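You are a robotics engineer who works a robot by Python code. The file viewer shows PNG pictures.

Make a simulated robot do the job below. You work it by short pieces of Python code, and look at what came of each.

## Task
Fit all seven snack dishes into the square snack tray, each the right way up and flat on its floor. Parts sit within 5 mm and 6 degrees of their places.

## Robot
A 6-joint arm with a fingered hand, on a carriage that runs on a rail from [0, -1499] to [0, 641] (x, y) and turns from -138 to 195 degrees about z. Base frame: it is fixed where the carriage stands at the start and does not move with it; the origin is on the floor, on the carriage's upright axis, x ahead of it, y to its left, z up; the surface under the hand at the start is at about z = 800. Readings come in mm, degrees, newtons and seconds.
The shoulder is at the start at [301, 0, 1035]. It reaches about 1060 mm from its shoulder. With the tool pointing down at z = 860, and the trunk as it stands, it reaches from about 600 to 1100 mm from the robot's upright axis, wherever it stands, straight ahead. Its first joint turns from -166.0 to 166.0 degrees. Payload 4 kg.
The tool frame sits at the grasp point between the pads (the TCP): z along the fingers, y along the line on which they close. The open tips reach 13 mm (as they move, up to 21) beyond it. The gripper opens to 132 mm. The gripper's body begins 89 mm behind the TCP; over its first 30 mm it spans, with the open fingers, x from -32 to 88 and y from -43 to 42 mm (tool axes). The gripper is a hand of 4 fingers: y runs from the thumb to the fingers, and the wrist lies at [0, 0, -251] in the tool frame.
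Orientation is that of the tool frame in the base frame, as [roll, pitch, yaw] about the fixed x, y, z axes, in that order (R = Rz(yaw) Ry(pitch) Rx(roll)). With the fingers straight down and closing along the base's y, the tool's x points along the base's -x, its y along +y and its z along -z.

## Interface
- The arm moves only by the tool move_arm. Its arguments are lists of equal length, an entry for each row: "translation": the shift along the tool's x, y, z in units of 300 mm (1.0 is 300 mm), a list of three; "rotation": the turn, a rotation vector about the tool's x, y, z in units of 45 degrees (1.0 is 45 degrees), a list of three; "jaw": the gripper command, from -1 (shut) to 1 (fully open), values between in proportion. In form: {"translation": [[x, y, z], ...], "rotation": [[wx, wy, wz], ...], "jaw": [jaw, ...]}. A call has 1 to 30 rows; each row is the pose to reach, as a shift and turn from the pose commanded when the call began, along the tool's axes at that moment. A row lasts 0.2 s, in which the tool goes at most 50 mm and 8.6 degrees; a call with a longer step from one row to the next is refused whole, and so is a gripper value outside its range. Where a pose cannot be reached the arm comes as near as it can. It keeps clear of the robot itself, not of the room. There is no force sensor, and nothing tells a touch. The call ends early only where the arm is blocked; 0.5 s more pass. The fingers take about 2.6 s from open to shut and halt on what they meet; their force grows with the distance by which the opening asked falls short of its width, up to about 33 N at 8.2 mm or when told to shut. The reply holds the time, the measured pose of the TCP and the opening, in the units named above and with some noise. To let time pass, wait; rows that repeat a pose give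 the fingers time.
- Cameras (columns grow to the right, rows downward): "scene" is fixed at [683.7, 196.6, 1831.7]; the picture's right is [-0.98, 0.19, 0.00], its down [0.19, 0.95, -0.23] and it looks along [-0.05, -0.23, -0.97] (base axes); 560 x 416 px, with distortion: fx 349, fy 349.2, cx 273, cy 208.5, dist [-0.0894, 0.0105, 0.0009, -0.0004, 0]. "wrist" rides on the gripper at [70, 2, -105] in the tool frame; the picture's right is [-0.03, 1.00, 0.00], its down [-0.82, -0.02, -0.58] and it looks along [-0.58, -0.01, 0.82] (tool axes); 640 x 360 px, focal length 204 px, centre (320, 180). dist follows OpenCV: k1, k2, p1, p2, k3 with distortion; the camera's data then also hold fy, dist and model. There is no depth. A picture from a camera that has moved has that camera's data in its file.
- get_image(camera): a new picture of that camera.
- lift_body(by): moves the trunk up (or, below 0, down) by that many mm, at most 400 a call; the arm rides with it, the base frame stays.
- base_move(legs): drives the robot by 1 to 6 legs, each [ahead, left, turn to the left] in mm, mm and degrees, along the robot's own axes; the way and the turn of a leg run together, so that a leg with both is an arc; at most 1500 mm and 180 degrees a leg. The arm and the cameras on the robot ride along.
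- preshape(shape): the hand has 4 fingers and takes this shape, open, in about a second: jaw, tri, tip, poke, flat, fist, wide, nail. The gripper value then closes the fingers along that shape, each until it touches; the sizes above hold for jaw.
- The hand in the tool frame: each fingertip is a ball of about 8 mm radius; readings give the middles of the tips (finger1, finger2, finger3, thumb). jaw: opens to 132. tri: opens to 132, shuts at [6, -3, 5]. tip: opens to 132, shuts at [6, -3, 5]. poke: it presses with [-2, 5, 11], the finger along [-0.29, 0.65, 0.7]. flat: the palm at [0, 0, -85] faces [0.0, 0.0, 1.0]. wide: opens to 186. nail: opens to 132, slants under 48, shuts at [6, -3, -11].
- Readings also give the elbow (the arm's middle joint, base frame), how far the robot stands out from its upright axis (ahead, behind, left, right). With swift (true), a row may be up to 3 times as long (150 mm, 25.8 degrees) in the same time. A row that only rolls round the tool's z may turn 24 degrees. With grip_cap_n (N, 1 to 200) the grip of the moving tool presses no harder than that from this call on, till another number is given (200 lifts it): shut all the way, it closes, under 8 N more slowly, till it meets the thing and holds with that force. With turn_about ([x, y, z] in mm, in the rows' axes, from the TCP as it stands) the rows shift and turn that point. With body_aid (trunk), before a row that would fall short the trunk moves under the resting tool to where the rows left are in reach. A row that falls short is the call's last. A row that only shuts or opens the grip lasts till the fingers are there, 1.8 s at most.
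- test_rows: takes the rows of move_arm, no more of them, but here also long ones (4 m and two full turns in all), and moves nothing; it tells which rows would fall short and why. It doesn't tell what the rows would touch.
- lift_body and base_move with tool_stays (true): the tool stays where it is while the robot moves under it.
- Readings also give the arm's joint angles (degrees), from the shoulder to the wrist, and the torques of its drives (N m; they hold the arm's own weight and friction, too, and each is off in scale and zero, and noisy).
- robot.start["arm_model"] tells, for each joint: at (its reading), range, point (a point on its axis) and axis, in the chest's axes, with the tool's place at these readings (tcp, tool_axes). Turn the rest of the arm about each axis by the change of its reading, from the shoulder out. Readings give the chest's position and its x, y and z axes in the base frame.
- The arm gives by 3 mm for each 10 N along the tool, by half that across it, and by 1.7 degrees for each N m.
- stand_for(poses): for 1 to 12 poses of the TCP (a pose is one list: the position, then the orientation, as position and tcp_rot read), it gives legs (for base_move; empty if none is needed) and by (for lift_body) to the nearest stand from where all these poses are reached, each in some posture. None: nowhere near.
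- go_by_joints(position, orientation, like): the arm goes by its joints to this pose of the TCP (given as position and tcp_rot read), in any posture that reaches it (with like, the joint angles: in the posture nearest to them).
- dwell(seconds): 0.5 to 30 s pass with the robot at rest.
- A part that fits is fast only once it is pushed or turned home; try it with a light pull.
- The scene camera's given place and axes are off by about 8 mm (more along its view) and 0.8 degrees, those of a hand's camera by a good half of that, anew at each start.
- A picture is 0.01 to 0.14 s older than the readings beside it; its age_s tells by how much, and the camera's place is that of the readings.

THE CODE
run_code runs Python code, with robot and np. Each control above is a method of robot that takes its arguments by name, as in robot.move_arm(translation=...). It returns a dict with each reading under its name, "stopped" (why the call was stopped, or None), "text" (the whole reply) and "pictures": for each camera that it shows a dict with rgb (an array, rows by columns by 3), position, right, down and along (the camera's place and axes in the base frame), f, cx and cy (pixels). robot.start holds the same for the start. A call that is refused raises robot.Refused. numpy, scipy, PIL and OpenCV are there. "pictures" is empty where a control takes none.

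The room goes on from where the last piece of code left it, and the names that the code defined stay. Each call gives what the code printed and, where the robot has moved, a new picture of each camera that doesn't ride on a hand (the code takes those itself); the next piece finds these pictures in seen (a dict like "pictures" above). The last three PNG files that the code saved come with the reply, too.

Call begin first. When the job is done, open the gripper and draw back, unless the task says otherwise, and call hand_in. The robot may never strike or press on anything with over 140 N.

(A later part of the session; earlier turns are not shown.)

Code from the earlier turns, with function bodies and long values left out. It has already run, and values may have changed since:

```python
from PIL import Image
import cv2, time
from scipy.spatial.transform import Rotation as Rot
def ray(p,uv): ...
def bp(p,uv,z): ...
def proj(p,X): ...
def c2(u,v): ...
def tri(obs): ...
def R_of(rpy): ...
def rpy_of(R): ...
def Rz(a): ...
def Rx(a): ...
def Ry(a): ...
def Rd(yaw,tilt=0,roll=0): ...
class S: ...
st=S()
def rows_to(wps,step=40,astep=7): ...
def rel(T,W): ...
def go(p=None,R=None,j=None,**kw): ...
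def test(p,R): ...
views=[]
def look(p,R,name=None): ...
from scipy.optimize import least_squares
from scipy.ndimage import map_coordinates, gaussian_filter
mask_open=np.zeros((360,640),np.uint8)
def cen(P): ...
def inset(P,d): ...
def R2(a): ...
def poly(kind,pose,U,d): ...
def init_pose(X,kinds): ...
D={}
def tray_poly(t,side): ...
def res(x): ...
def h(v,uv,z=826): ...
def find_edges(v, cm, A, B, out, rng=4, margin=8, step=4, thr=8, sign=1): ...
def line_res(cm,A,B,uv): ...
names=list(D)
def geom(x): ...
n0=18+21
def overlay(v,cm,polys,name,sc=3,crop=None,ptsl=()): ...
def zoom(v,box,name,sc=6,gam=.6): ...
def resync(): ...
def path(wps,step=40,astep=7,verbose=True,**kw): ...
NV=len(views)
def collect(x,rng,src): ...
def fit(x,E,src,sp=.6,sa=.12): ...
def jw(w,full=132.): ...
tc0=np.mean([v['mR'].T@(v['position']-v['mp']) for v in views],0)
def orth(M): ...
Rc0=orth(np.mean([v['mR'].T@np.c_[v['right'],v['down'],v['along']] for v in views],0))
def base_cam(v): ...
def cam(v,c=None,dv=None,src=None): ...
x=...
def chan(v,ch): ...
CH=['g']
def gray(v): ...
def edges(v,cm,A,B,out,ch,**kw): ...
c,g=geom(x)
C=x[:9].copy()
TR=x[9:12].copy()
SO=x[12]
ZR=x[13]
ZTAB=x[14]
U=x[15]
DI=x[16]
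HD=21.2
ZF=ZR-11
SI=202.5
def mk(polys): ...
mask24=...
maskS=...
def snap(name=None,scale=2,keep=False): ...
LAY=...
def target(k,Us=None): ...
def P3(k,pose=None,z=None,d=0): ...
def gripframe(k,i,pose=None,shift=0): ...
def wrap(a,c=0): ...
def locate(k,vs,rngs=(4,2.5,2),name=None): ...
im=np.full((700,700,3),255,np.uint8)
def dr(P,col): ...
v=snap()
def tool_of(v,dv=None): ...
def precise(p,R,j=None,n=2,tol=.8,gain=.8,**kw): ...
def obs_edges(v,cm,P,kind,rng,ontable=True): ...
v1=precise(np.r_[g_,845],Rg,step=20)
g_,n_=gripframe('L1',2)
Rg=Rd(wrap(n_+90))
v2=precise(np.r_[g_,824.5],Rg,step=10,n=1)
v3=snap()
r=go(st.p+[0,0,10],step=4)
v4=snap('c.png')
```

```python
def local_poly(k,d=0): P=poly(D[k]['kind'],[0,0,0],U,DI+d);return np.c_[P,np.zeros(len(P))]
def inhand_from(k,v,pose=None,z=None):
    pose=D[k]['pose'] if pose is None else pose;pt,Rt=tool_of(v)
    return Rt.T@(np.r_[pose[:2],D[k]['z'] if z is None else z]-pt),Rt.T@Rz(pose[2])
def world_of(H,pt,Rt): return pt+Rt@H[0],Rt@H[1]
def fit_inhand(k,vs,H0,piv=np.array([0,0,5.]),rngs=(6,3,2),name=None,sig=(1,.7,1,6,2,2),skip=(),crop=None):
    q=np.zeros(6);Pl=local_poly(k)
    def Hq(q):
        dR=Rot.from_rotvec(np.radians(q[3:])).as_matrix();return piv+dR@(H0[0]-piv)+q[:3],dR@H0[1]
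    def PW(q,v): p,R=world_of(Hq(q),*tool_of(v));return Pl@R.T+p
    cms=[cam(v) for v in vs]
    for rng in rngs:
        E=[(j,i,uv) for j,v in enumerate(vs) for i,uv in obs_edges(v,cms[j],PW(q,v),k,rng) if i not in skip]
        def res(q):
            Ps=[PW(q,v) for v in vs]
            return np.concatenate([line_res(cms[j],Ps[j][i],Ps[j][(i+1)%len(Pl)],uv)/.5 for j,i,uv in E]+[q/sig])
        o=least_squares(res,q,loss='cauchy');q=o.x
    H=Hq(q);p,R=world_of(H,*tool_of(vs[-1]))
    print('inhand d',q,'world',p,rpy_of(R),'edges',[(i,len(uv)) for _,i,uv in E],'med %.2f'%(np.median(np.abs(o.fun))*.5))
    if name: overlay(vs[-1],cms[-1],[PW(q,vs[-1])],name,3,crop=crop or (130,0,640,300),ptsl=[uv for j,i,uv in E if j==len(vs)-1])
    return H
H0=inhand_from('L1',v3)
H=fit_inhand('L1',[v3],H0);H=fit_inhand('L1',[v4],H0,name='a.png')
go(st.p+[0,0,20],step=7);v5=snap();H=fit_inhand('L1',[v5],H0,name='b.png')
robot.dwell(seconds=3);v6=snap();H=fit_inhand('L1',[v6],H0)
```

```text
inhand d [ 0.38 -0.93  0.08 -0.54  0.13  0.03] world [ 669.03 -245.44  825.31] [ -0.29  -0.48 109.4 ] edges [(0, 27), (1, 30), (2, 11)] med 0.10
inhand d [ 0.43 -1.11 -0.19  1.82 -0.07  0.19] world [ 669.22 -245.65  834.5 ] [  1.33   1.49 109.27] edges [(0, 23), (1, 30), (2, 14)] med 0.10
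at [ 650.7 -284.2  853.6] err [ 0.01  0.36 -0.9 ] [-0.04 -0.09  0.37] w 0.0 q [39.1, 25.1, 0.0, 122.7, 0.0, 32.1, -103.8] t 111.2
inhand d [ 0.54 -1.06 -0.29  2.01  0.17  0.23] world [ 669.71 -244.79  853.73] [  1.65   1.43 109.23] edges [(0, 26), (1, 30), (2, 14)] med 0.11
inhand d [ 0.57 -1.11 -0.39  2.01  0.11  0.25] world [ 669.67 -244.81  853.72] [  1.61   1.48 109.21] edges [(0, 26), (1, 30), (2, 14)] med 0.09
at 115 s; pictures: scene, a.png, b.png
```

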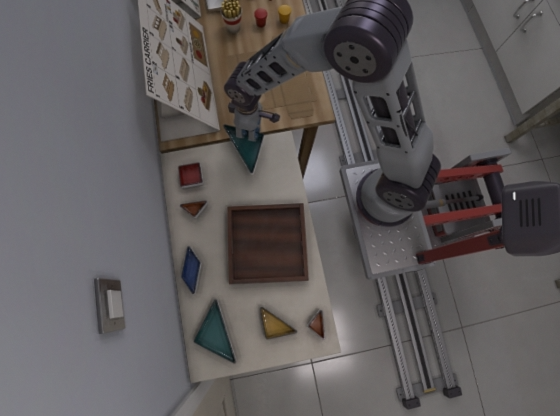

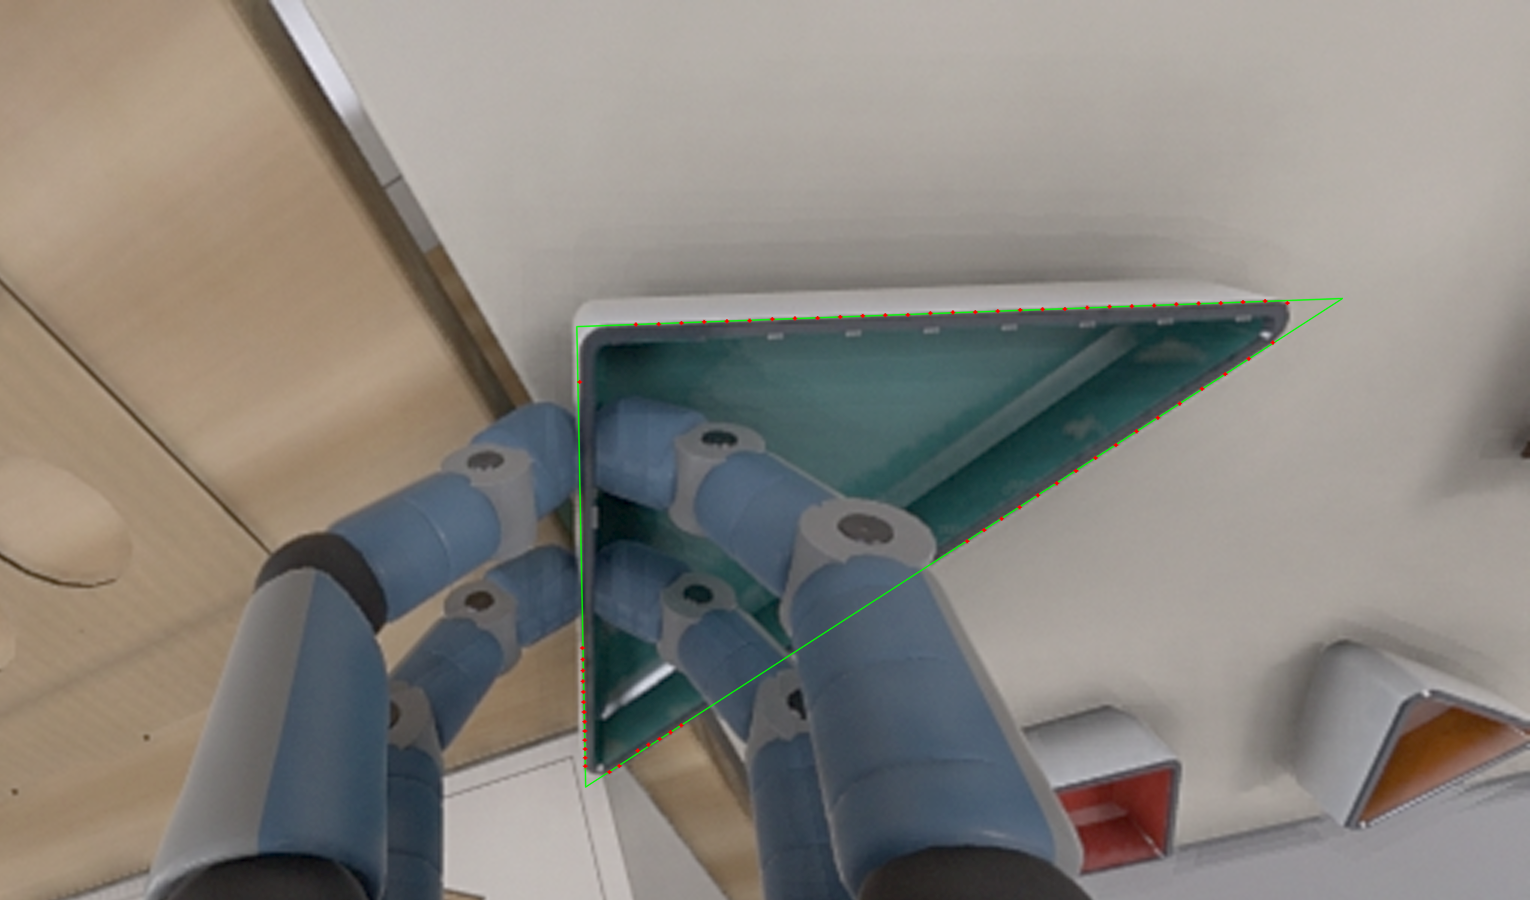

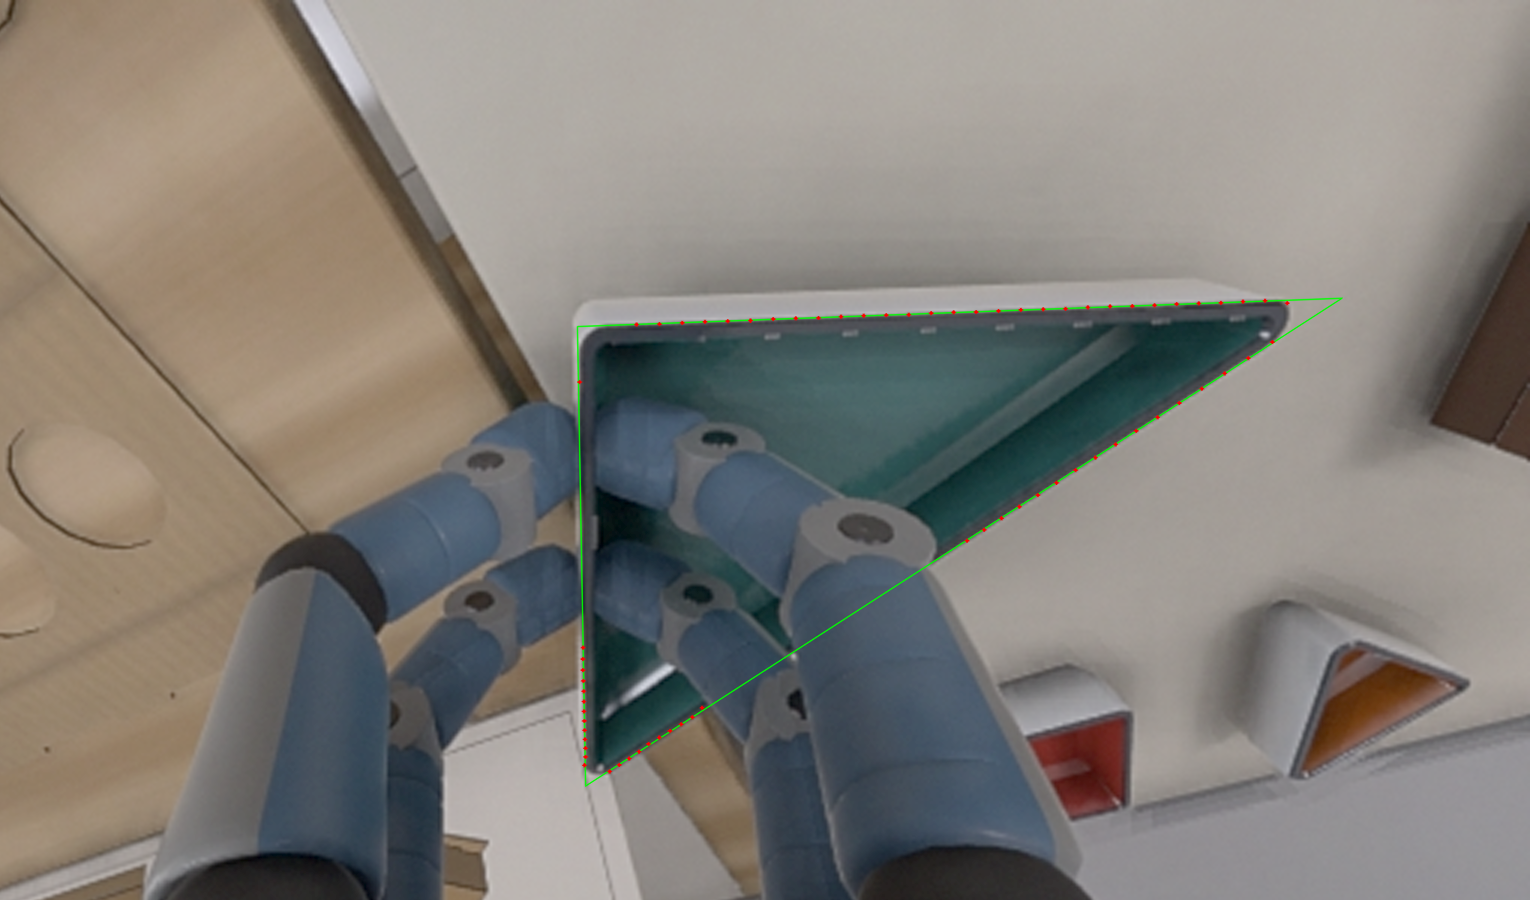

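```python
placed=[]
def hull_mask(cm,P,dz=HD,grow=5):
    X=np.r_[P,P-[0,0,dz]];uv=proj(cm,X);m=np.zeros((360,640),np.uint8)
    if ((X-cm['position'])@cm['along']).min()<5: return m
    cv2.fillConvexPoly(m,cv2.convexHull(np.int32(np.clip(uv,-3000,3000))),1);return cv2.dilate(m,np.ones((grow,grow),np.uint8))
def tray_edges(v,cm,rng,tr=None):
    tr=TR if tr is None else tr;E=[]
    for side_,z,kind in((SO,ZR,'o'),(SO,ZTAB,'b'),(SI,ZR,'i')):
        P=np.c_[tray_poly(tr,side_),np.full(4,z)]
        for i in range(4):
            A,B=P[i],P[(i+1)%4];e=(B-A)/np.linalg.norm(B-A);out=np.cross(e,[0,0,1.]);s=(cm['position']-A)@out;H=cm['position'][2]-z
            if kind=='o' and s>-5: continue
            if kind=='b' and s<45: continue
            if kind=='i' and s>-.25*H: continue
            uv=edges(v,cm,A,B,out,'lum' if kind=='i' else 'g',rng=rng,margin=8,step=5,thr=5 if kind=='i' else 12)
            if len(uv)>=4: E.append((A,B,uv,kind+str(i)))
    return E
def selfloc(v,held=None,H=None,verbose=True):
    dv=np.zeros(6);v=dict(v);m0=v['mask']
    for rng in (3,2):
        cm=cam(v,C,dv);m=m0.copy()
        if held: p,R=world_of(H,*tool_of(v,dv));m|=hull_mask(cm,local_poly(held)@R.T+p)
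        for k in placed: m|=hull_mask(cm,P3(k),11,1)
        v['mask']=m;E=tray_edges(v,cm,rng)
        def res(q):
            cm=cam(v,C,q);return np.concatenate([line_res(cm,A,B,uv)/.7 for A,B,uv,_ in E]+[q[:3]/.45,q[3:]/.08])
        o=least_squares(res,dv,loss='soft_l1');dv=o.x
    if verbose: print('selfloc',dv,[(n,len(uv),round(float(np.median(line_res(cam(v,C,dv),A,B,uv))),1)) for A,B,uv,n in E])
    return dv
def tool_for(H,pose,ztop):
    Rt=Rz(pose[2])@H[1].T;return np.r_[pose[:2],ztop]-Rt@H[0],Rt
def report(k,H,v,T,name=None):
    dv=selfloc(v,k,H);p,R=world_of(H,*tool_of(v,dv));a=rpy_of(R)
    e=np.r_[(p[:2]-T[:2])@R2(TR[2]),wrap(a[2]-T[2])]
    print('piece off target (u,v,deg)',e,'bottom above floor %.1f'%(p[2]-HD-ZF),'tilt',a[:2])
    if name:
        cm=cam(v,C,dv);overlay(v,cm,[local_poly(k)@R.T+p,np.c_[tray_poly(TR,SI),np.full(4,ZR)],np.c_[tray_poly(TR,SO),np.full(4,ZR)]]+[P3(j) for j in placed],name,2)
    return dv,e
def servo(k,H,T,hb,n=2,tol=.45,name=None,step=10,refit=True,**kw):
    # bring the held piece to pose T with its bottom hb above the tray floor
    for i in range(n+1):
        p,R=tool_for(H,T,ZF+HD+hb);go(p,R,verbose=False,step=step);v=snap()
        if refit: H=fit_inhand(k,[v],H,rngs=(2,1.5),sig=(.3,.3,.3,.7,.7,.3),**kw)
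        dv,e=report(k,H,v,T,name);pt,Rt=tool_of(v,dv)
        if i==n or (np.linalg.norm(e[:2])<tol and abs(e[2])<.25): break
        st.p=st.p+.85*(pt-st.p);st.R=Rot.from_rotvec(.85*Rot.from_matrix(Rt@st.R.T).as_rotvec()).as_matrix()@st.R
    return H,v
T=target('L1');p,R=tool_for(H,T,ZF+HD+30);print(T,p,rpy_of(R))
go(st.p+[0,0,35],step=15)
go(p+[0,0,20],R,step=22,astep=4)
H,v=servo('L1',H,T,22,name='a.png')
```

```text
[672.32 124.77 171.76] [698.55  89.81 867.71] [ 177.82    0.17 -142.68]
at [ 649.2 -283.1  889.2] err [-1.49  1.46 -0.3 ] [-0.04 -0.09  0.37] w 0.0 q [39.1, 21.1, 0.0, 121.7, 0.0, 37.1, -103.8] t 116.3
at [695.1  90.5 887.7] err [-3.45  0.69 -0.01] [ 0.15 -0.17 -0.12] w 0.0 q [-11.5, 17.2, 0.0, 128.7, 3.6, 34.6, -118.6] t 120.4
inhand d [-0.09  0.01 -0.03  0.58 -0.32 -0.13] world [670.8  124.29 860.71] [  0.15   0.71 172.09] edges [(0, 26), (1, 30)] med 0.10
selfloc [ 0.06 -0.05 -0.22  0.1   0.02 -0.04] [('o0', 11, 0.0), ('o1', 23, 0.0), ('o3', 10, -0.5), ('i0', 11, -0.1), ('i1', 20, 0.0), ('i3', 11, 0.5)]
piece off target (u,v,deg) [-1.38 -0.58  0.29] bottom above floor 21.1 tilt [0.06 0.67]
inhand d [-0.01  0.   -0.01  0.01  0.01 -0.01] world [672.3  124.65 862.35] [  0.24  -0.06 171.57] edges [(0, 26), (1, 30)] med 0.09
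selfloc [-0.22 -0.17 -0.89  0.1   0.12 -0.04] [('o0', 11, 0.1), ('o1', 23, 0.1), ('o3', 10, -0.4), ('i0', 12, -0.1), ('i1', 20, 0.0), ('i3', 10, 0.5)]
piece off target (u,v,deg) [-0.37 -0.19 -0.23] bottom above floor 22.0 tilt [ 0.16 -0.2 ]
at 123 s; pictures: scene, a.png
```

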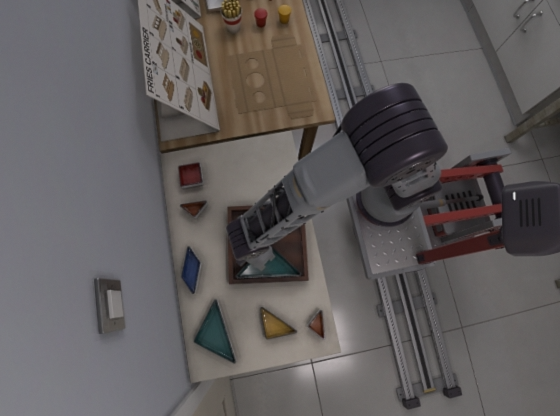

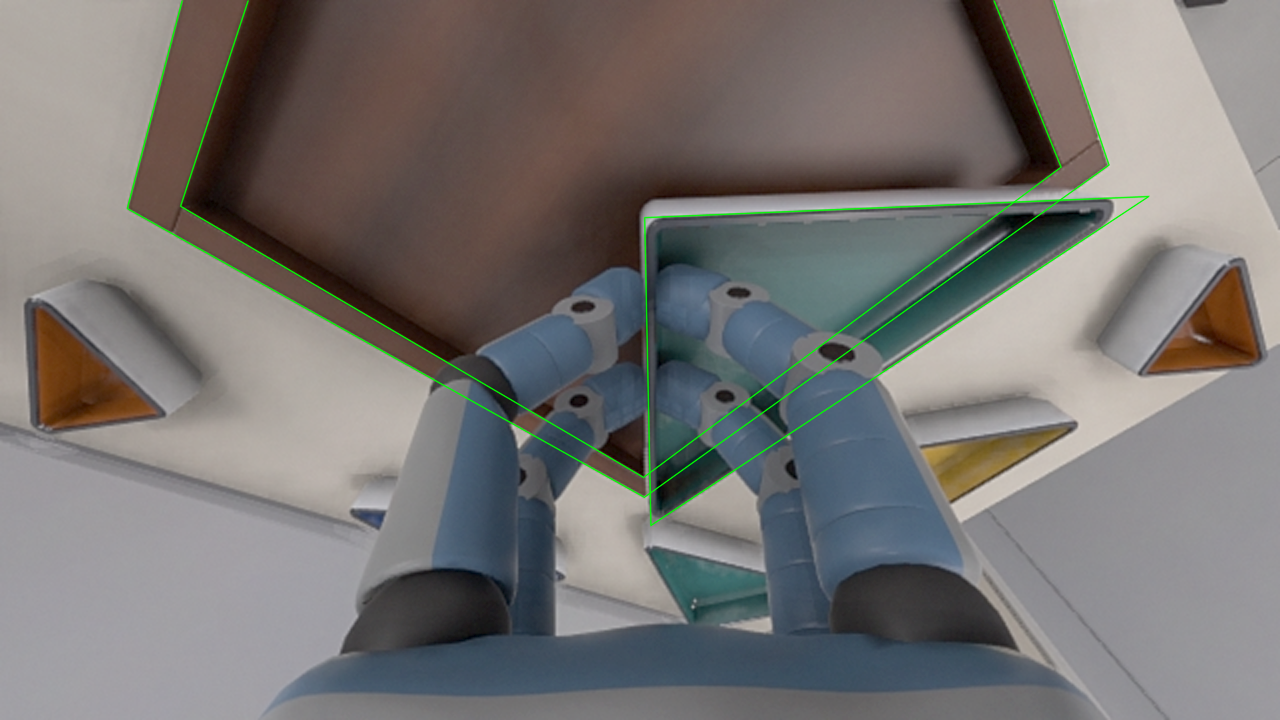

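```python
def off(T,du,dv): return np.r_[T[:2]+R2(TR[2])@[du,dv],T[2]]
H,v=servo('L1',H,off(T,0,-3),14,n=0,step=5)
H,v=servo('L1',H,off(T,0,-3),4,n=0,step=4)
H,v=servo('L1',H,T,3,n=2,step=3)
H,v=servo('L1',H,T,-0.7,n=0,step=2,name='a.png')
```

```text
inhand d [-0.01  0.   -0.    0.01 -0.07  0.01] world [671.47 122.6  853.3 ] [  0.16  -0.05 171.58] edges [(0, 26), (1, 30)] med 0.08
selfloc [ 0.29 -0.83 -0.2   0.06  0.01 -0.06] [('o0', 11, 0.1), ('o1', 24, 0.0), ('o3', 10, -0.5), ('i0', 12, -0.1), ('i1', 21, 0.0), ('i3', 11, 0.5)]
piece off target (u,v,deg) [-0.07  0.05 -0.24] bottom above floor 13.7 tilt [ 0.1  -0.07]
inhand d [-0.18  0.08 -0.16 -0.48 -0.73 -0.03] world [671.47 121.76 842.72] [ -0.73   0.1  171.53] edges [(0, 26), (1, 29)] med 0.07
selfloc [ 0.37 -0.21  0.73  0.12  0.01 -0.01] [('o0', 11, 0.1), ('o1', 25, 0.0), ('o3', 10, -0.5), ('i0', 11, -0.1), ('i1', 21, -0.0), ('i3', 10, 0.7)]
piece off target (u,v,deg) [-0.04 -0.05 -0.24] bottom above floor 4.1 tilt [-0.85  0.08]
inhand d [ 0.27  0.01  0.04 -0.63  0.08  0.04] world [671.72 124.66 844.08] [ -0.26  -0.41 171.5 ] edges [(0, 26), (1, 29)] med 0.08
selfloc [ 0.6  -0.17 -0.79  0.13  0.02 -0.03] [('o0', 10, 0.2), ('o1', 25, 0.0), ('o3', 10, -0.5), ('i0', 11, -0.2), ('i1', 22, 0.0), ('i3', 10, 0.6)]
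piece off target (u,v,deg) [ 0.02 -0.05 -0.29] bottom above floor 3.9 tilt [-0.38 -0.45]
inhand d [ 0.01  0.04 -0.04 -0.73 -0.51  0.15] world [672.17 123.95 843.54] [ -0.82  -0.42 171.75] edges [(0, 27), (1, 29)] med 0.08
selfloc [ 0.26  0.02 -0.55  0.15  0.03 -0.02] [('o0', 10, 0.1), ('o1', 25, 0.0), ('o3', 10, -0.4), ('i0', 11, -0.1), ('i1', 22, 0.0), ('i3', 10, 0.5)]
piece off target (u,v,deg) [ 0.16 -0.53 -0.03] bottom above floor 3.7 tilt [-0.96 -0.47]
inhand d [ 0.01  0.02 -0.   -0.79  0.   -0.12] world [673.14 125.76 843.86] [ -0.57  -0.36 171.87] edges [(0, 27), (1, 29), (2, 3)] med 0.09
selfloc [-0.26 -0.97 -0.64  0.09  0.12 -0.06] [('o0', 10, 0.1), ('o1', 25, 0.1), ('o3', 9, -0.5), ('i0', 11, -0.2), ('i1', 22, 0.1), ('i3', 10, 0.5)]
piece off target (u,v,deg) [0.39 0.22 0.05] bottom above floor 3.8 tilt [-0.64 -0.5 ]
inhand d [ 0.09  1.64  0.04 -0.29  0.35  0.18] world [670.85 126.77 841.62] [ -0.06  -0.24 171.7 ] edges [(0, 26), (1, 29), (2, 14)] med 0.11
selfloc [ 0.84 -0.38  0.37  0.15 -0.   -0.02] [('o0', 10, 0.2), ('o1', 25, 0.0), ('o3', 9, -0.6), ('i0', 11, -0.1), ('i1', 22, -0.0), ('i3', 9, 0.8)]
piece off target (u,v,deg) [-0.85  1.78 -0.09] bottom above floor 2.7 tilt [-0.2  -0.26]
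at 130 s; pictures: scene, a.png
```

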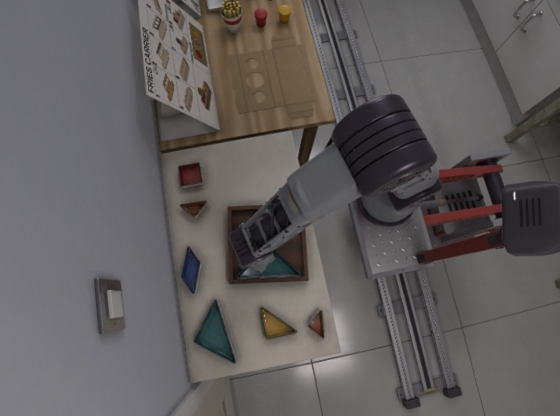

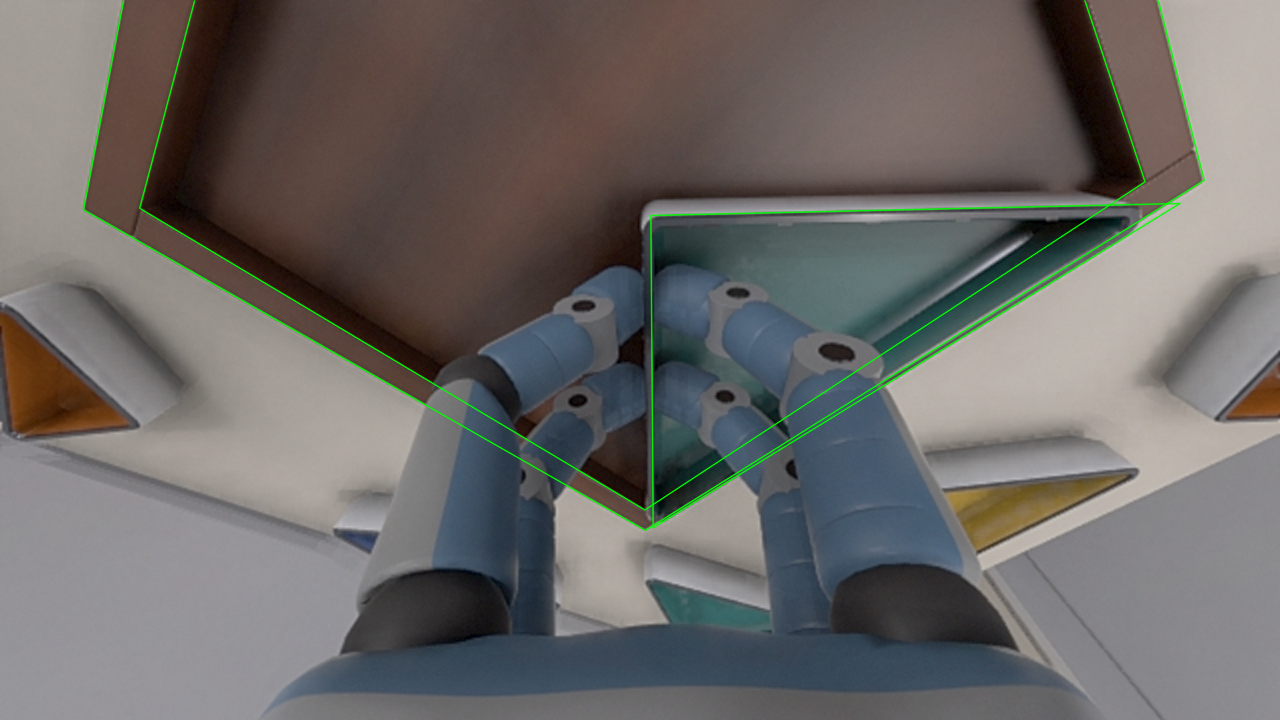

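```python
go(st.p+[0,0,1.5],verbose=False)
r=path([(st.p,st.R,jw(14))]*2);print(r['fingertips'])
go(st.p+[0,0,25],step=8)
D['L1']['pose']=T.copy();D['L1']['z']=842.5;placed.append('L1')
go((700,70,900),Rd(20),1)
vs=[snap('a.png')]
go((690,130,905),Rd(-45));vs.append(snap())
go((670,110,905),Rd(-100));vs.append(snap('b.png'))
def locate_in_tray(k,vs,name=None,freez=True,rngs=(3,2,1.5),far=True):
    cms=[cam(v,C,selfloc(v,verbose=False)) for v in vs];q0=np.r_[D[k]['pose'],D[k]['z']];q=q0.copy()
    for rng in rngs:
        E=[(j,i,uv) for j,v in enumerate(vs) for i,uv in obs_edges(v,cms[j],P3(k,q[:3],q[3]),k,rng)]
        def res(q):
            P=P3(k,q[:3],q[3]);return np.concatenate([line_res(cms[j],P[i],P[(i+1)%len(P)],uv)/.5 for j,i,uv in E]+[(q-q0)/[3,3,3,3 if freez else .05]])
        o=least_squares(res,q,loss='cauchy');q=o.x
    P=P3(k,q[:3],q[3]);T=target(k)
    print(k,q,'off target',(q[:2]-T[:2])@R2(TR[2]),'%.2f'%wrap(q[2]-T[2]),[(j,i,len(uv),round(float(np.median(line_res(cms[j],P[i],P[(i+1)%len(P)],uv))),1)) for j,i,uv in E])
    if name: overlay(vs[-1],cms[-1],[P],name,2,ptsl=[uv for j,i,uv in E if j==len(vs)-1])
    return q
q=locate_in_tray('L1',vs,'c.png')
```

```text
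at [698.5  91.4 837.7] err [-0.13  1.48 -0.59] [-0.33 -0.33  0.23] w 16.3 q [-13.4, 23.8, 0.0, 129.2, -1.7, 28.1, -112.6] t 131.6
[[18.6, 15.1, 5.4], [-18.5, 14.9, 4.8], [-18.4, -16.0, 4.6], [19.8, -15.6, 4.8]]
at [698.   90.6 862.6] err [-0.63  0.68 -0.69] [-0.3  -0.05  0.22] w 16.2 q [-13.3, 20.7, 0.0, 128.7, -1.5, 31.7, -112.9] t 132.8
at [700.   72.  899.8] err [ 0.   2.  -0.2] [-0.41 -0.04 -0.2 ] w 67.8 q [-10.3, 15.6, 0.0, 128.5, -0.6, 35.8, -99.0] t 133.9
at [690.2 131.1 904.7] err [ 0.2  1.1 -0.3] [-0.21 -0.07 -0.  ] w 131.1 q [-18.8, 15.6, 0.0, 127.4, -0.5, 37.0, -25.8] t 137.3
at [669.7 111.4 905.9] err [-0.3  1.4  0.9] [-0.45 -0.23  0.2 ] w 131.1 q [-17.0, 13.0, 0.0, 131.5, -0.7, 35.4, 27.4] t 139.9
L1 [673.61 125.8  171.79 840.07] off target [1.13 1.2 ] 0.04 [(0, 0, 36, 0.0), (0, 1, 30, -0.0), (1, 0, 43, -0.0), (1, 1, 29, -0.9), (1, 2, 30, 0.0), (2, 0, 44, -0.1), (2, 1, 30, 0.2), (2, 2, 28, -0.2)]
at 140 s; pictures: scene, a.png, b.png, c.png
```

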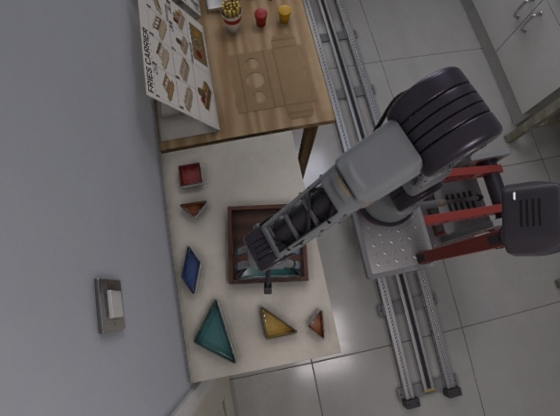

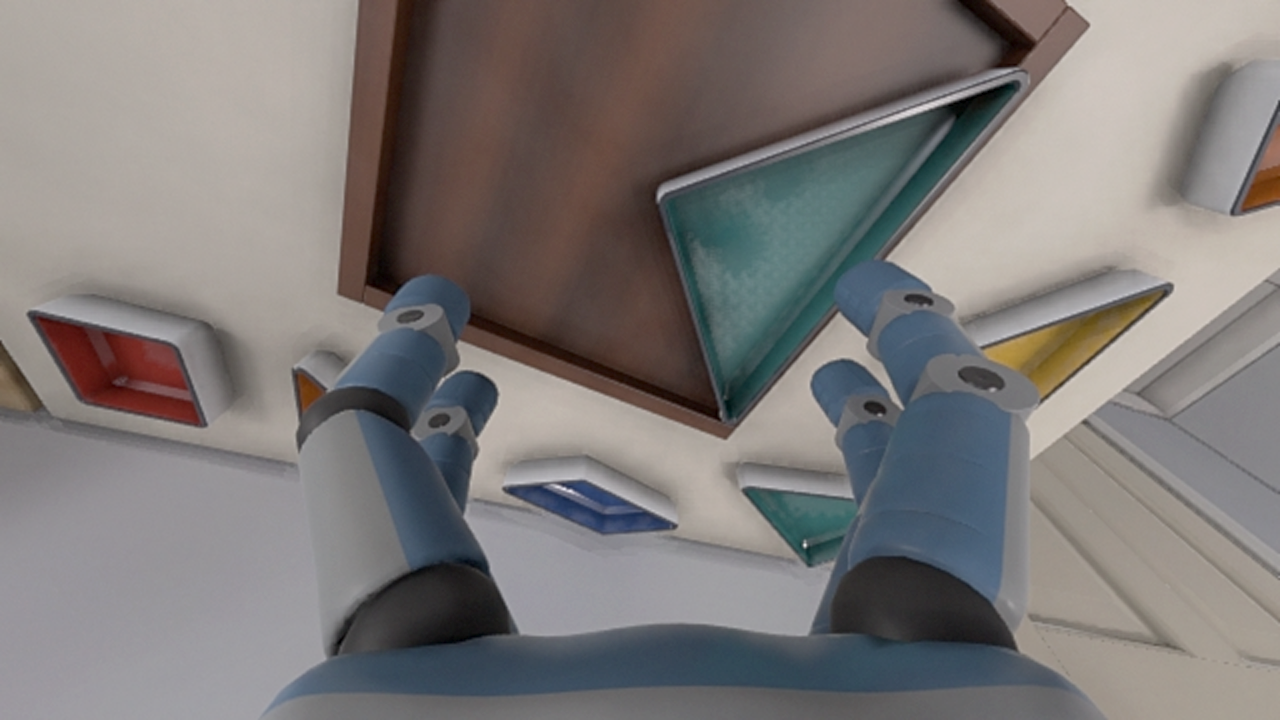

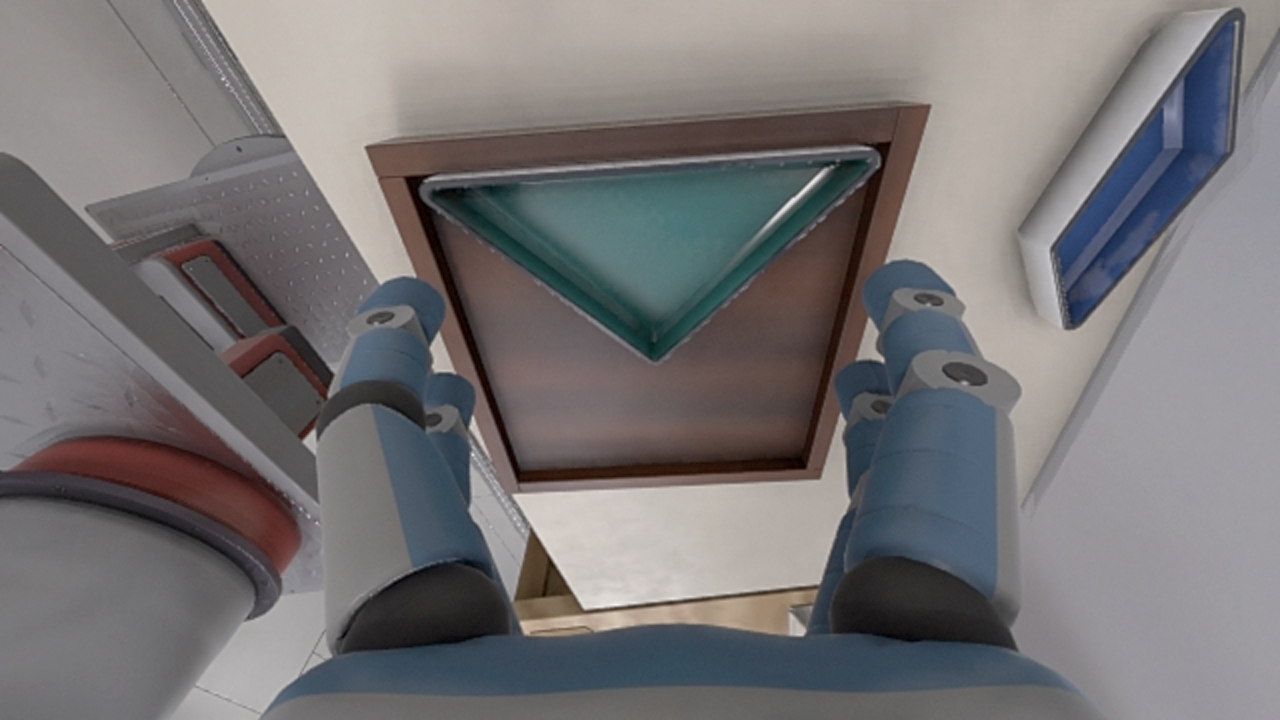

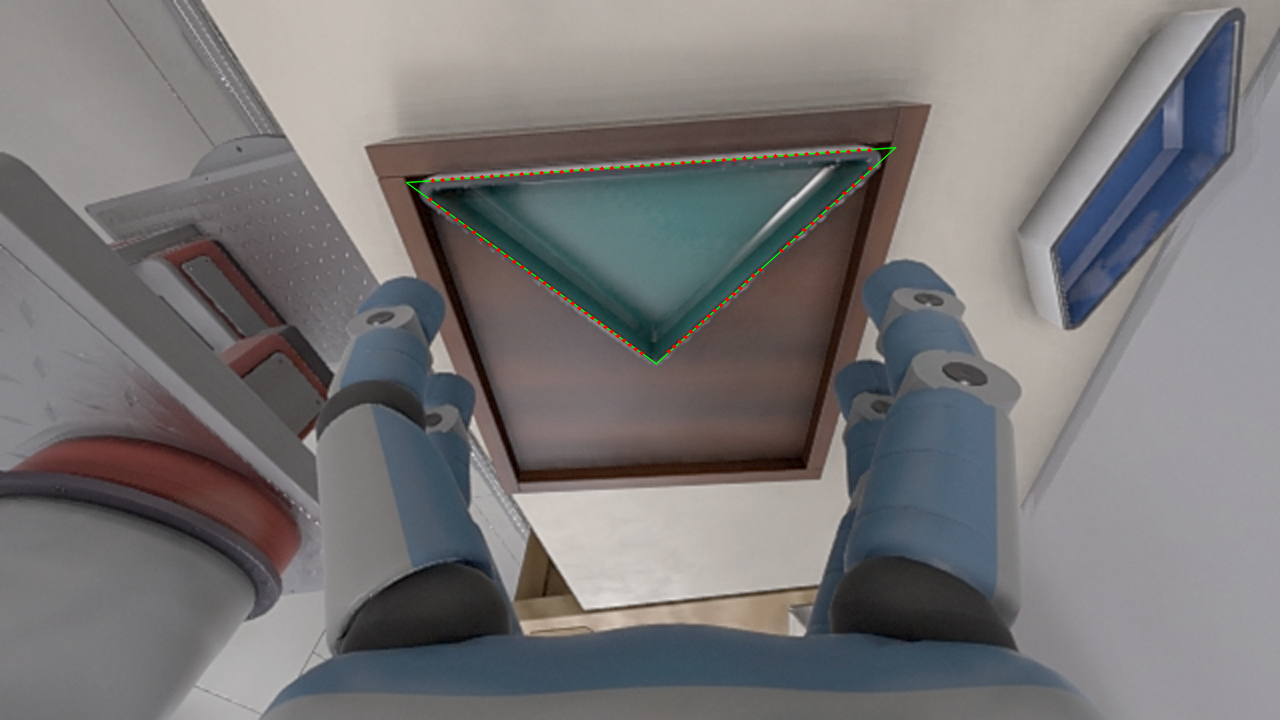

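```python
WT=2.8
def obs2(v,cm,Po,Pi,rng,farouter=False):
    E=[];n=len(Po)
    for i in range(n):
        A,B=Po[i],Po[(i+1)%n];e=(B-A)/np.linalg.norm(B-A);out=np.cross(e,[0,0,1.]);side=(cm['position']-A)@out;H=cm['position'][2]-A[2]
        if side>.15*H:
            uv=edges(v,cm,A,B,out,'g',rng=rng,margin=11,step=3);w='o'
        elif side<-.1*H:
            uv=edges(v,cm,Pi[i],Pi[(i+1)%n],out,'g',rng=min(rng,2),margin=6,step=3,thr=5);w='i'
        else: continue
        if len(uv)>=3: E.append((i,w,uv))
    return E
def locate_in_tray(k,vs,name=None,sz=.05,stt=.05,rngs=(2.5,2,1.5),verbose=True,dvs=None):
    cms=[cam(v,C,selfloc(v,verbose=False) if dvs is None else dvs[j]) for j,v in enumerate(vs)];q0=np.r_[D[k]['pose'],D[k]['z'],WT];q=q0.copy()
    def PP(q): return {'o':P3(k,q[:3],q[3]),'i':P3(k,q[:3],q[3],q[4])}
    for rng in rngs:
        P=PP(q);E=[(j,i,w,uv) for j,v in enumerate(vs) for i,w,uv in obs2(v,cms[j],P['o'],P['i'],rng)];n=len(P['o'])
        def res(q):
            P=PP(q);return np.concatenate([line_res(cms[j],P[w][i],P[w][(i+1)%n],uv)/.5 for j,i,w,uv in E]+[(q-q0)/[3,3,3,sz,stt]])
        o=least_squares(res,q,loss='cauchy');q=o.x
    P=PP(q);T=target(k)
    print(k,q,'off target',(q[:2]-T[:2])@R2(TR[2]),'%.2f'%wrap(q[2]-T[2]),[(j,i,w,len(uv),round(float(np.median(line_res(cms[j],P[w][i],P[w][(i+1)%n],uv))),1)) for j,i,w,uv in E] if verbose else '')
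    if name: overlay(vs[-1],cms[-1],[P['o']],name,3,crop=(100,0,560,300),ptsl=[uv for j,i,w,uv in E if j==len(vs)-1])
    return q
go((700,120,890),Rd(-150));vs.append(snap())
go((660,90,880),Rd(45));vs.append(snap())
go((700,100,880),Rd(0));vs.append(snap())
q=locate_in_tray('L1',vs,'c.png',sz=3,stt=1)
```

```text
at [700.1 121.7 890.7] err [0.1 1.7 0.7] [-0.09 -0.05  0.1 ] w 131.1 q [-17.0, 18.0, 0.0, 127.0, -0.1, 34.9, 76.9] t 142.4
!! clock: 146.2
position: [676.0, 101.1, 882.0]
tcp_rot: [-179.8, 0.9, -69.1]
width: 131.1
shape: jaw
fingertips: [[18.2, 74.1, 4.8], [-18.3, 74.6, 4.8], [-18.0, -74.0, 5.3], [18.5, -73.8, 4.8]]
joint angles: [-14.6, 16.0, 0.0, 132.0, 1.5, 31.8, 172.5]
joint torques: [0.97, -16.34, -0.65, -5.38, 0.2, 0.3, 0.0]
elbow: [450.9, 39.5, 1426.4]
out of reach, approached as far as the arm can: row 15 (row 15: joint 6 at its end (1 is at the shoulder); short by 2.0 mm and 4.0 degrees)
joints allow a turn about the tool's z of: [0.0, -340.0]
trunk travel left (down, up): [-350.0, 278.0]
robot x, y, heading: [-1.3, -1.0, -0.1]
stands out: [764.0, 300.0, 871.0, 1729.0]
chest position: [300.8, -0.0, 1034.8]
chest axes: [[1.0, 0.0, -0.0001], [0.0, 1.0, 0.0], [0.0001, 0.0, 1.0]]
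Traceback (most recent call last):
  File "code24", line 27, in <module>
    go((660,90,880),Rd(45));vs.append(snap())
    ~~^^^^^^^^^^^^^^^^^^^^^
  File "code3", line 37, in go
    return path([(st.p if p is None else p,st.R if R is None else R,st.jaw if j is None else j)],**kw)
  File "code13", line 13, in path
    print('!!',r['text']); resync(); raise RuntimeError('stopped')
                                     ^^^^^^^^^^^^^^^^^^^^^^^^^^^^^
RuntimeError: stopped
at 147 s; pictures: scene
```

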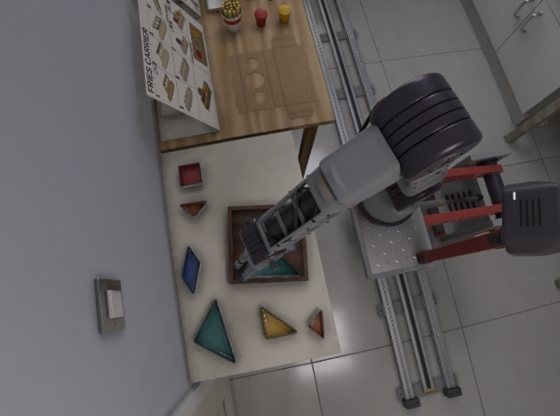

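```python
def yaw_of(R,p):
    y=R[:,1];a=np.degrees(np.arctan2(y[1],y[0]))-90
    return wrap(a,-90+np.degrees(np.arctan2(p[1],p[0]-301)))
def travel(p,R,j=None,**kw):
    p=np.array(p,float);y0=yaw_of(st.R,st.p);y1=yaw_of(R,p);n=max(1,int(np.ceil(abs(y1-y0)/45)))
    A=Rz(-y0)@st.R;B=Rz(-y1)@R;rv=Rot.from_matrix(A.T@B).as_rotvec();j=st.jaw if j is None else j
    return path([(st.p+(p-st.p)*i/n,Rz(y0+(y1-y0)*i/n)@A@Rot.from_rotvec(rv*i/n).as_matrix(),j) for i in range(1,n+1)],**kw)
travel((680,90,885),Rd(-200));vs.append(snap())
travel((660,90,885),Rd(45));vs.append(snap())
travel((700,100,885),Rd(0));vs.append(snap())
q=locate_in_tray('L1',vs,'c.png',sz=3,stt=1)
```

```text
at [680.6  90.6 885.8] err [0.6 0.6 0.8] [ 0.26  0.12 -0.1 ] w 131.1 q [-13.2, 15.8, 0.0, 131.5, 0.3, 32.7, 123.1] t 148.7
at [660.2  88.8 886. ] err [ 0.2 -1.2  1. ] [0.07 0.07 0.1 ] w 131.1 q [-14.1, 13.9, 0.0, 134.7, 0.0, 31.4, -121.1] t 157.1
at [701.1 100.  885.7] err [1.1 0.  0.7] [-0.1  0.2 -0.1] w 131.1 q [-14.1, 18.0, 0.0, 127.8, 0.0, 34.4, -75.8] t 159.3
L1 [673.12 125.85 171.88 842.4    1.31] off target [0.64 1.18] 0.12 [(0, 0, 'i', 47, -0.2), (0, 1, 'o', 39, 0.2), (1, 1, 'i', 39, -0.7), (1, 2, 'i', 40, 0.1), (2, 0, 'o', 57, 0.5), (2, 1, 'i', 40, -0.0), (2, 2, 'i', 39, 0.3), (3, 1, 'i', 39, 0.8), (3, 2, 'i', 40, -0.4), (4, 0, 'i', 58, -0.0), (4, 1, 'i', 40, 0.2), (4, 2, 'o', 39, 0.1), (5, 0, 'i', 15, 1.4), (5, 1, 'o', 32, 0.0), (6, 0, 'i', 44, 0.3), (6, 2, 'i', 40, 0.2)]
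at 160 s; pictures: scene, c.png
```

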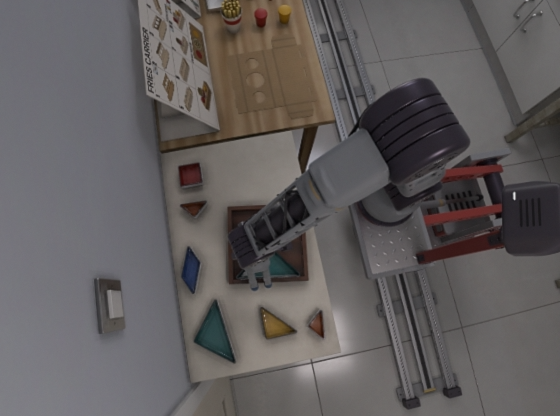

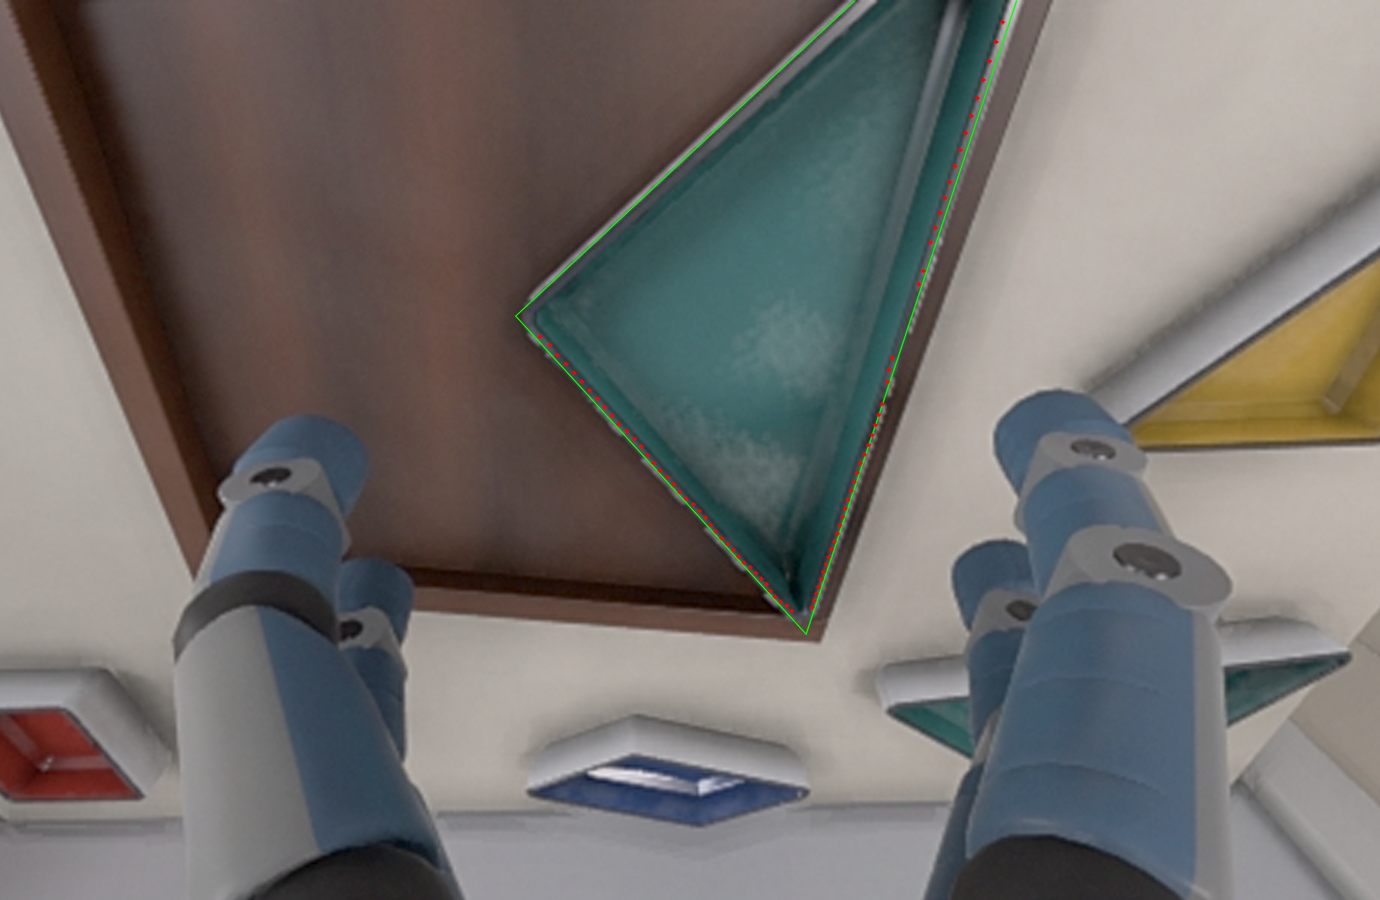

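```python
D['L1']['pose']=q[:3].copy();D['L1']['z']=ZD=842.4;HD=ZD-ZF;print(HD)
import PIL.ImageDraw as ID
def profile(v,cm,A,B,ss,ch='g',margin=15):
    e=(B-A)/np.linalg.norm(B-A);out=np.cross(e,[0,0,1.]);L=np.linalg.norm(B-A);pr=[]
    for t in np.arange(margin,L-margin,.7):
        X=A+e*t+np.outer(ss,out);uv=proj(cm,X)
        if uv.min()<2 or uv[:,0].max()>637 or uv[:,1].max()>357 or v['mask'][uv[:,1].astype(int),uv[:,0].astype(int)].any(): continue
        pr.append(map_coordinates(v['rgb'].min(2).astype(float),[uv[:,1],uv[:,0]],order=1))
    return np.mean(pr,0) if len(pr)>20 else None,(cm['position']-A)@out/(cm['position'][2]-A[2])
ss=np.arange(-5,5.1,.5);print(' '*14,ss)
P=P3('L1')
for j,v in enumerate(vs):
    cm=cam(v,C,selfloc(v,verbose=False))
    for i in range(3):
        pr,s=profile(v,cm,P[i],P[(i+1)%3],ss)
        if pr is not None: print(j,i,'%5.2f'%s,' '.join('%4d'%a for a in pr))
zoom(vs[-1],(250,60,420,220),'a.png',8);zoom(vs[2],(190,40,470,200),'b.png',5)
```

```text
24.08144098532796
               [-5.  -4.5 -4.  -3.5 -3.  -2.5 -2.  -1.5 -1.  -0.5  0.   0.5  1.   1.5  2.   2.5  3.   3.5  4.   4.5  5. ]
0 0 -0.70   22   24   26   28   29   31   36   47   57   59   55   51   45   41   42   52   71   92  105  108  107
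0 1  0.23   29   28   28   33   52   78   92   93   77   56   73  103  104   95   84   72   59   45   31   25   26
0 2 -0.05   14   13   15   18   22   24   31   40   44   42   33   23   16   13   13   14   14   15   15   15   15
1 0  0.12   21   20   20   25   32   38   39   40   41   42   51   74   96   90   63   37   25   23   24   25   27
1 1 -0.29   13   15   17   20   19   19   29   42   48   48   44   43   42   41   40   40   41   41   41   42   42
1 2 -0.67   19   20   22   24   25   25   25   29   37   44   47   46   40   34   28   26   25   24   24   24   24
2 0  0.18   29   27   27   29   34   37   38   40   40   41   52   81  101   91   71   48   33   30   28   28   29
2 1 -0.51   13   14   16   18   18   19   23   35   49   58   61   60   55   49   46   45   45   45   46   46   46
2 2 -0.52   17   18   20   22   23   22   22   27   35   44   49   50   46   39   33   30   29   29   29   30   30
3 0  0.10   58   57   49   46   40   35   35   36   41   58   83   91   72   46   31   26   27   28   30   31   32
3 1 -0.89   17   18   19   21   23   24   25   25   27   32   39   45   47   46   42   38   35   33   31   31   31
3 2 -0.12   19   19   20   22   23   24   30   46   57   59   53   42   38   37   37   38   38   38   38   39   40
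4 0 -0.53   16   17   19   21   22   25   35   54   71   79   81   75   63   53   48   47   47   46   46   50   64
4 1 -0.47   10   11   13   14   16   16   18   23   32   41   46   46   43   38   32   29   28   27   28   28   28
4 2  0.33   39   39   39   41   45   48   50   47   40   36   53   76   82   78   72   68   63   59   54   47   36
5 0 -0.85   24   26   28   30   32   34   36   39   44   48   53   62   76   95  112  122  125  124  123  122  121
5 1  0.40   33   32   34   41   51   57   56   51   45   53   83  113  120  115  109  103   97   93   88   83   79
5 2 -0.08   17   17   18   22   25   26   31   40   47   49   44   36   28   21   17   16   16   16   17   18   19
6 0 -0.43   15   17   18   21   23   24   24   32   44   50   57   65   58   40   30   28   29   30   30   29   29
6 1  0.06   21   15   14   16   19   30   41   44   42   38   64   88   63   30   21   22   24   25   28   30   32
6 2 -0.34   12   13   15   17   18   17   18   25   34   42   48   47   38   26   19   16   15   16   16   17   17
at 160 s; pictures: a.png, b.png
```

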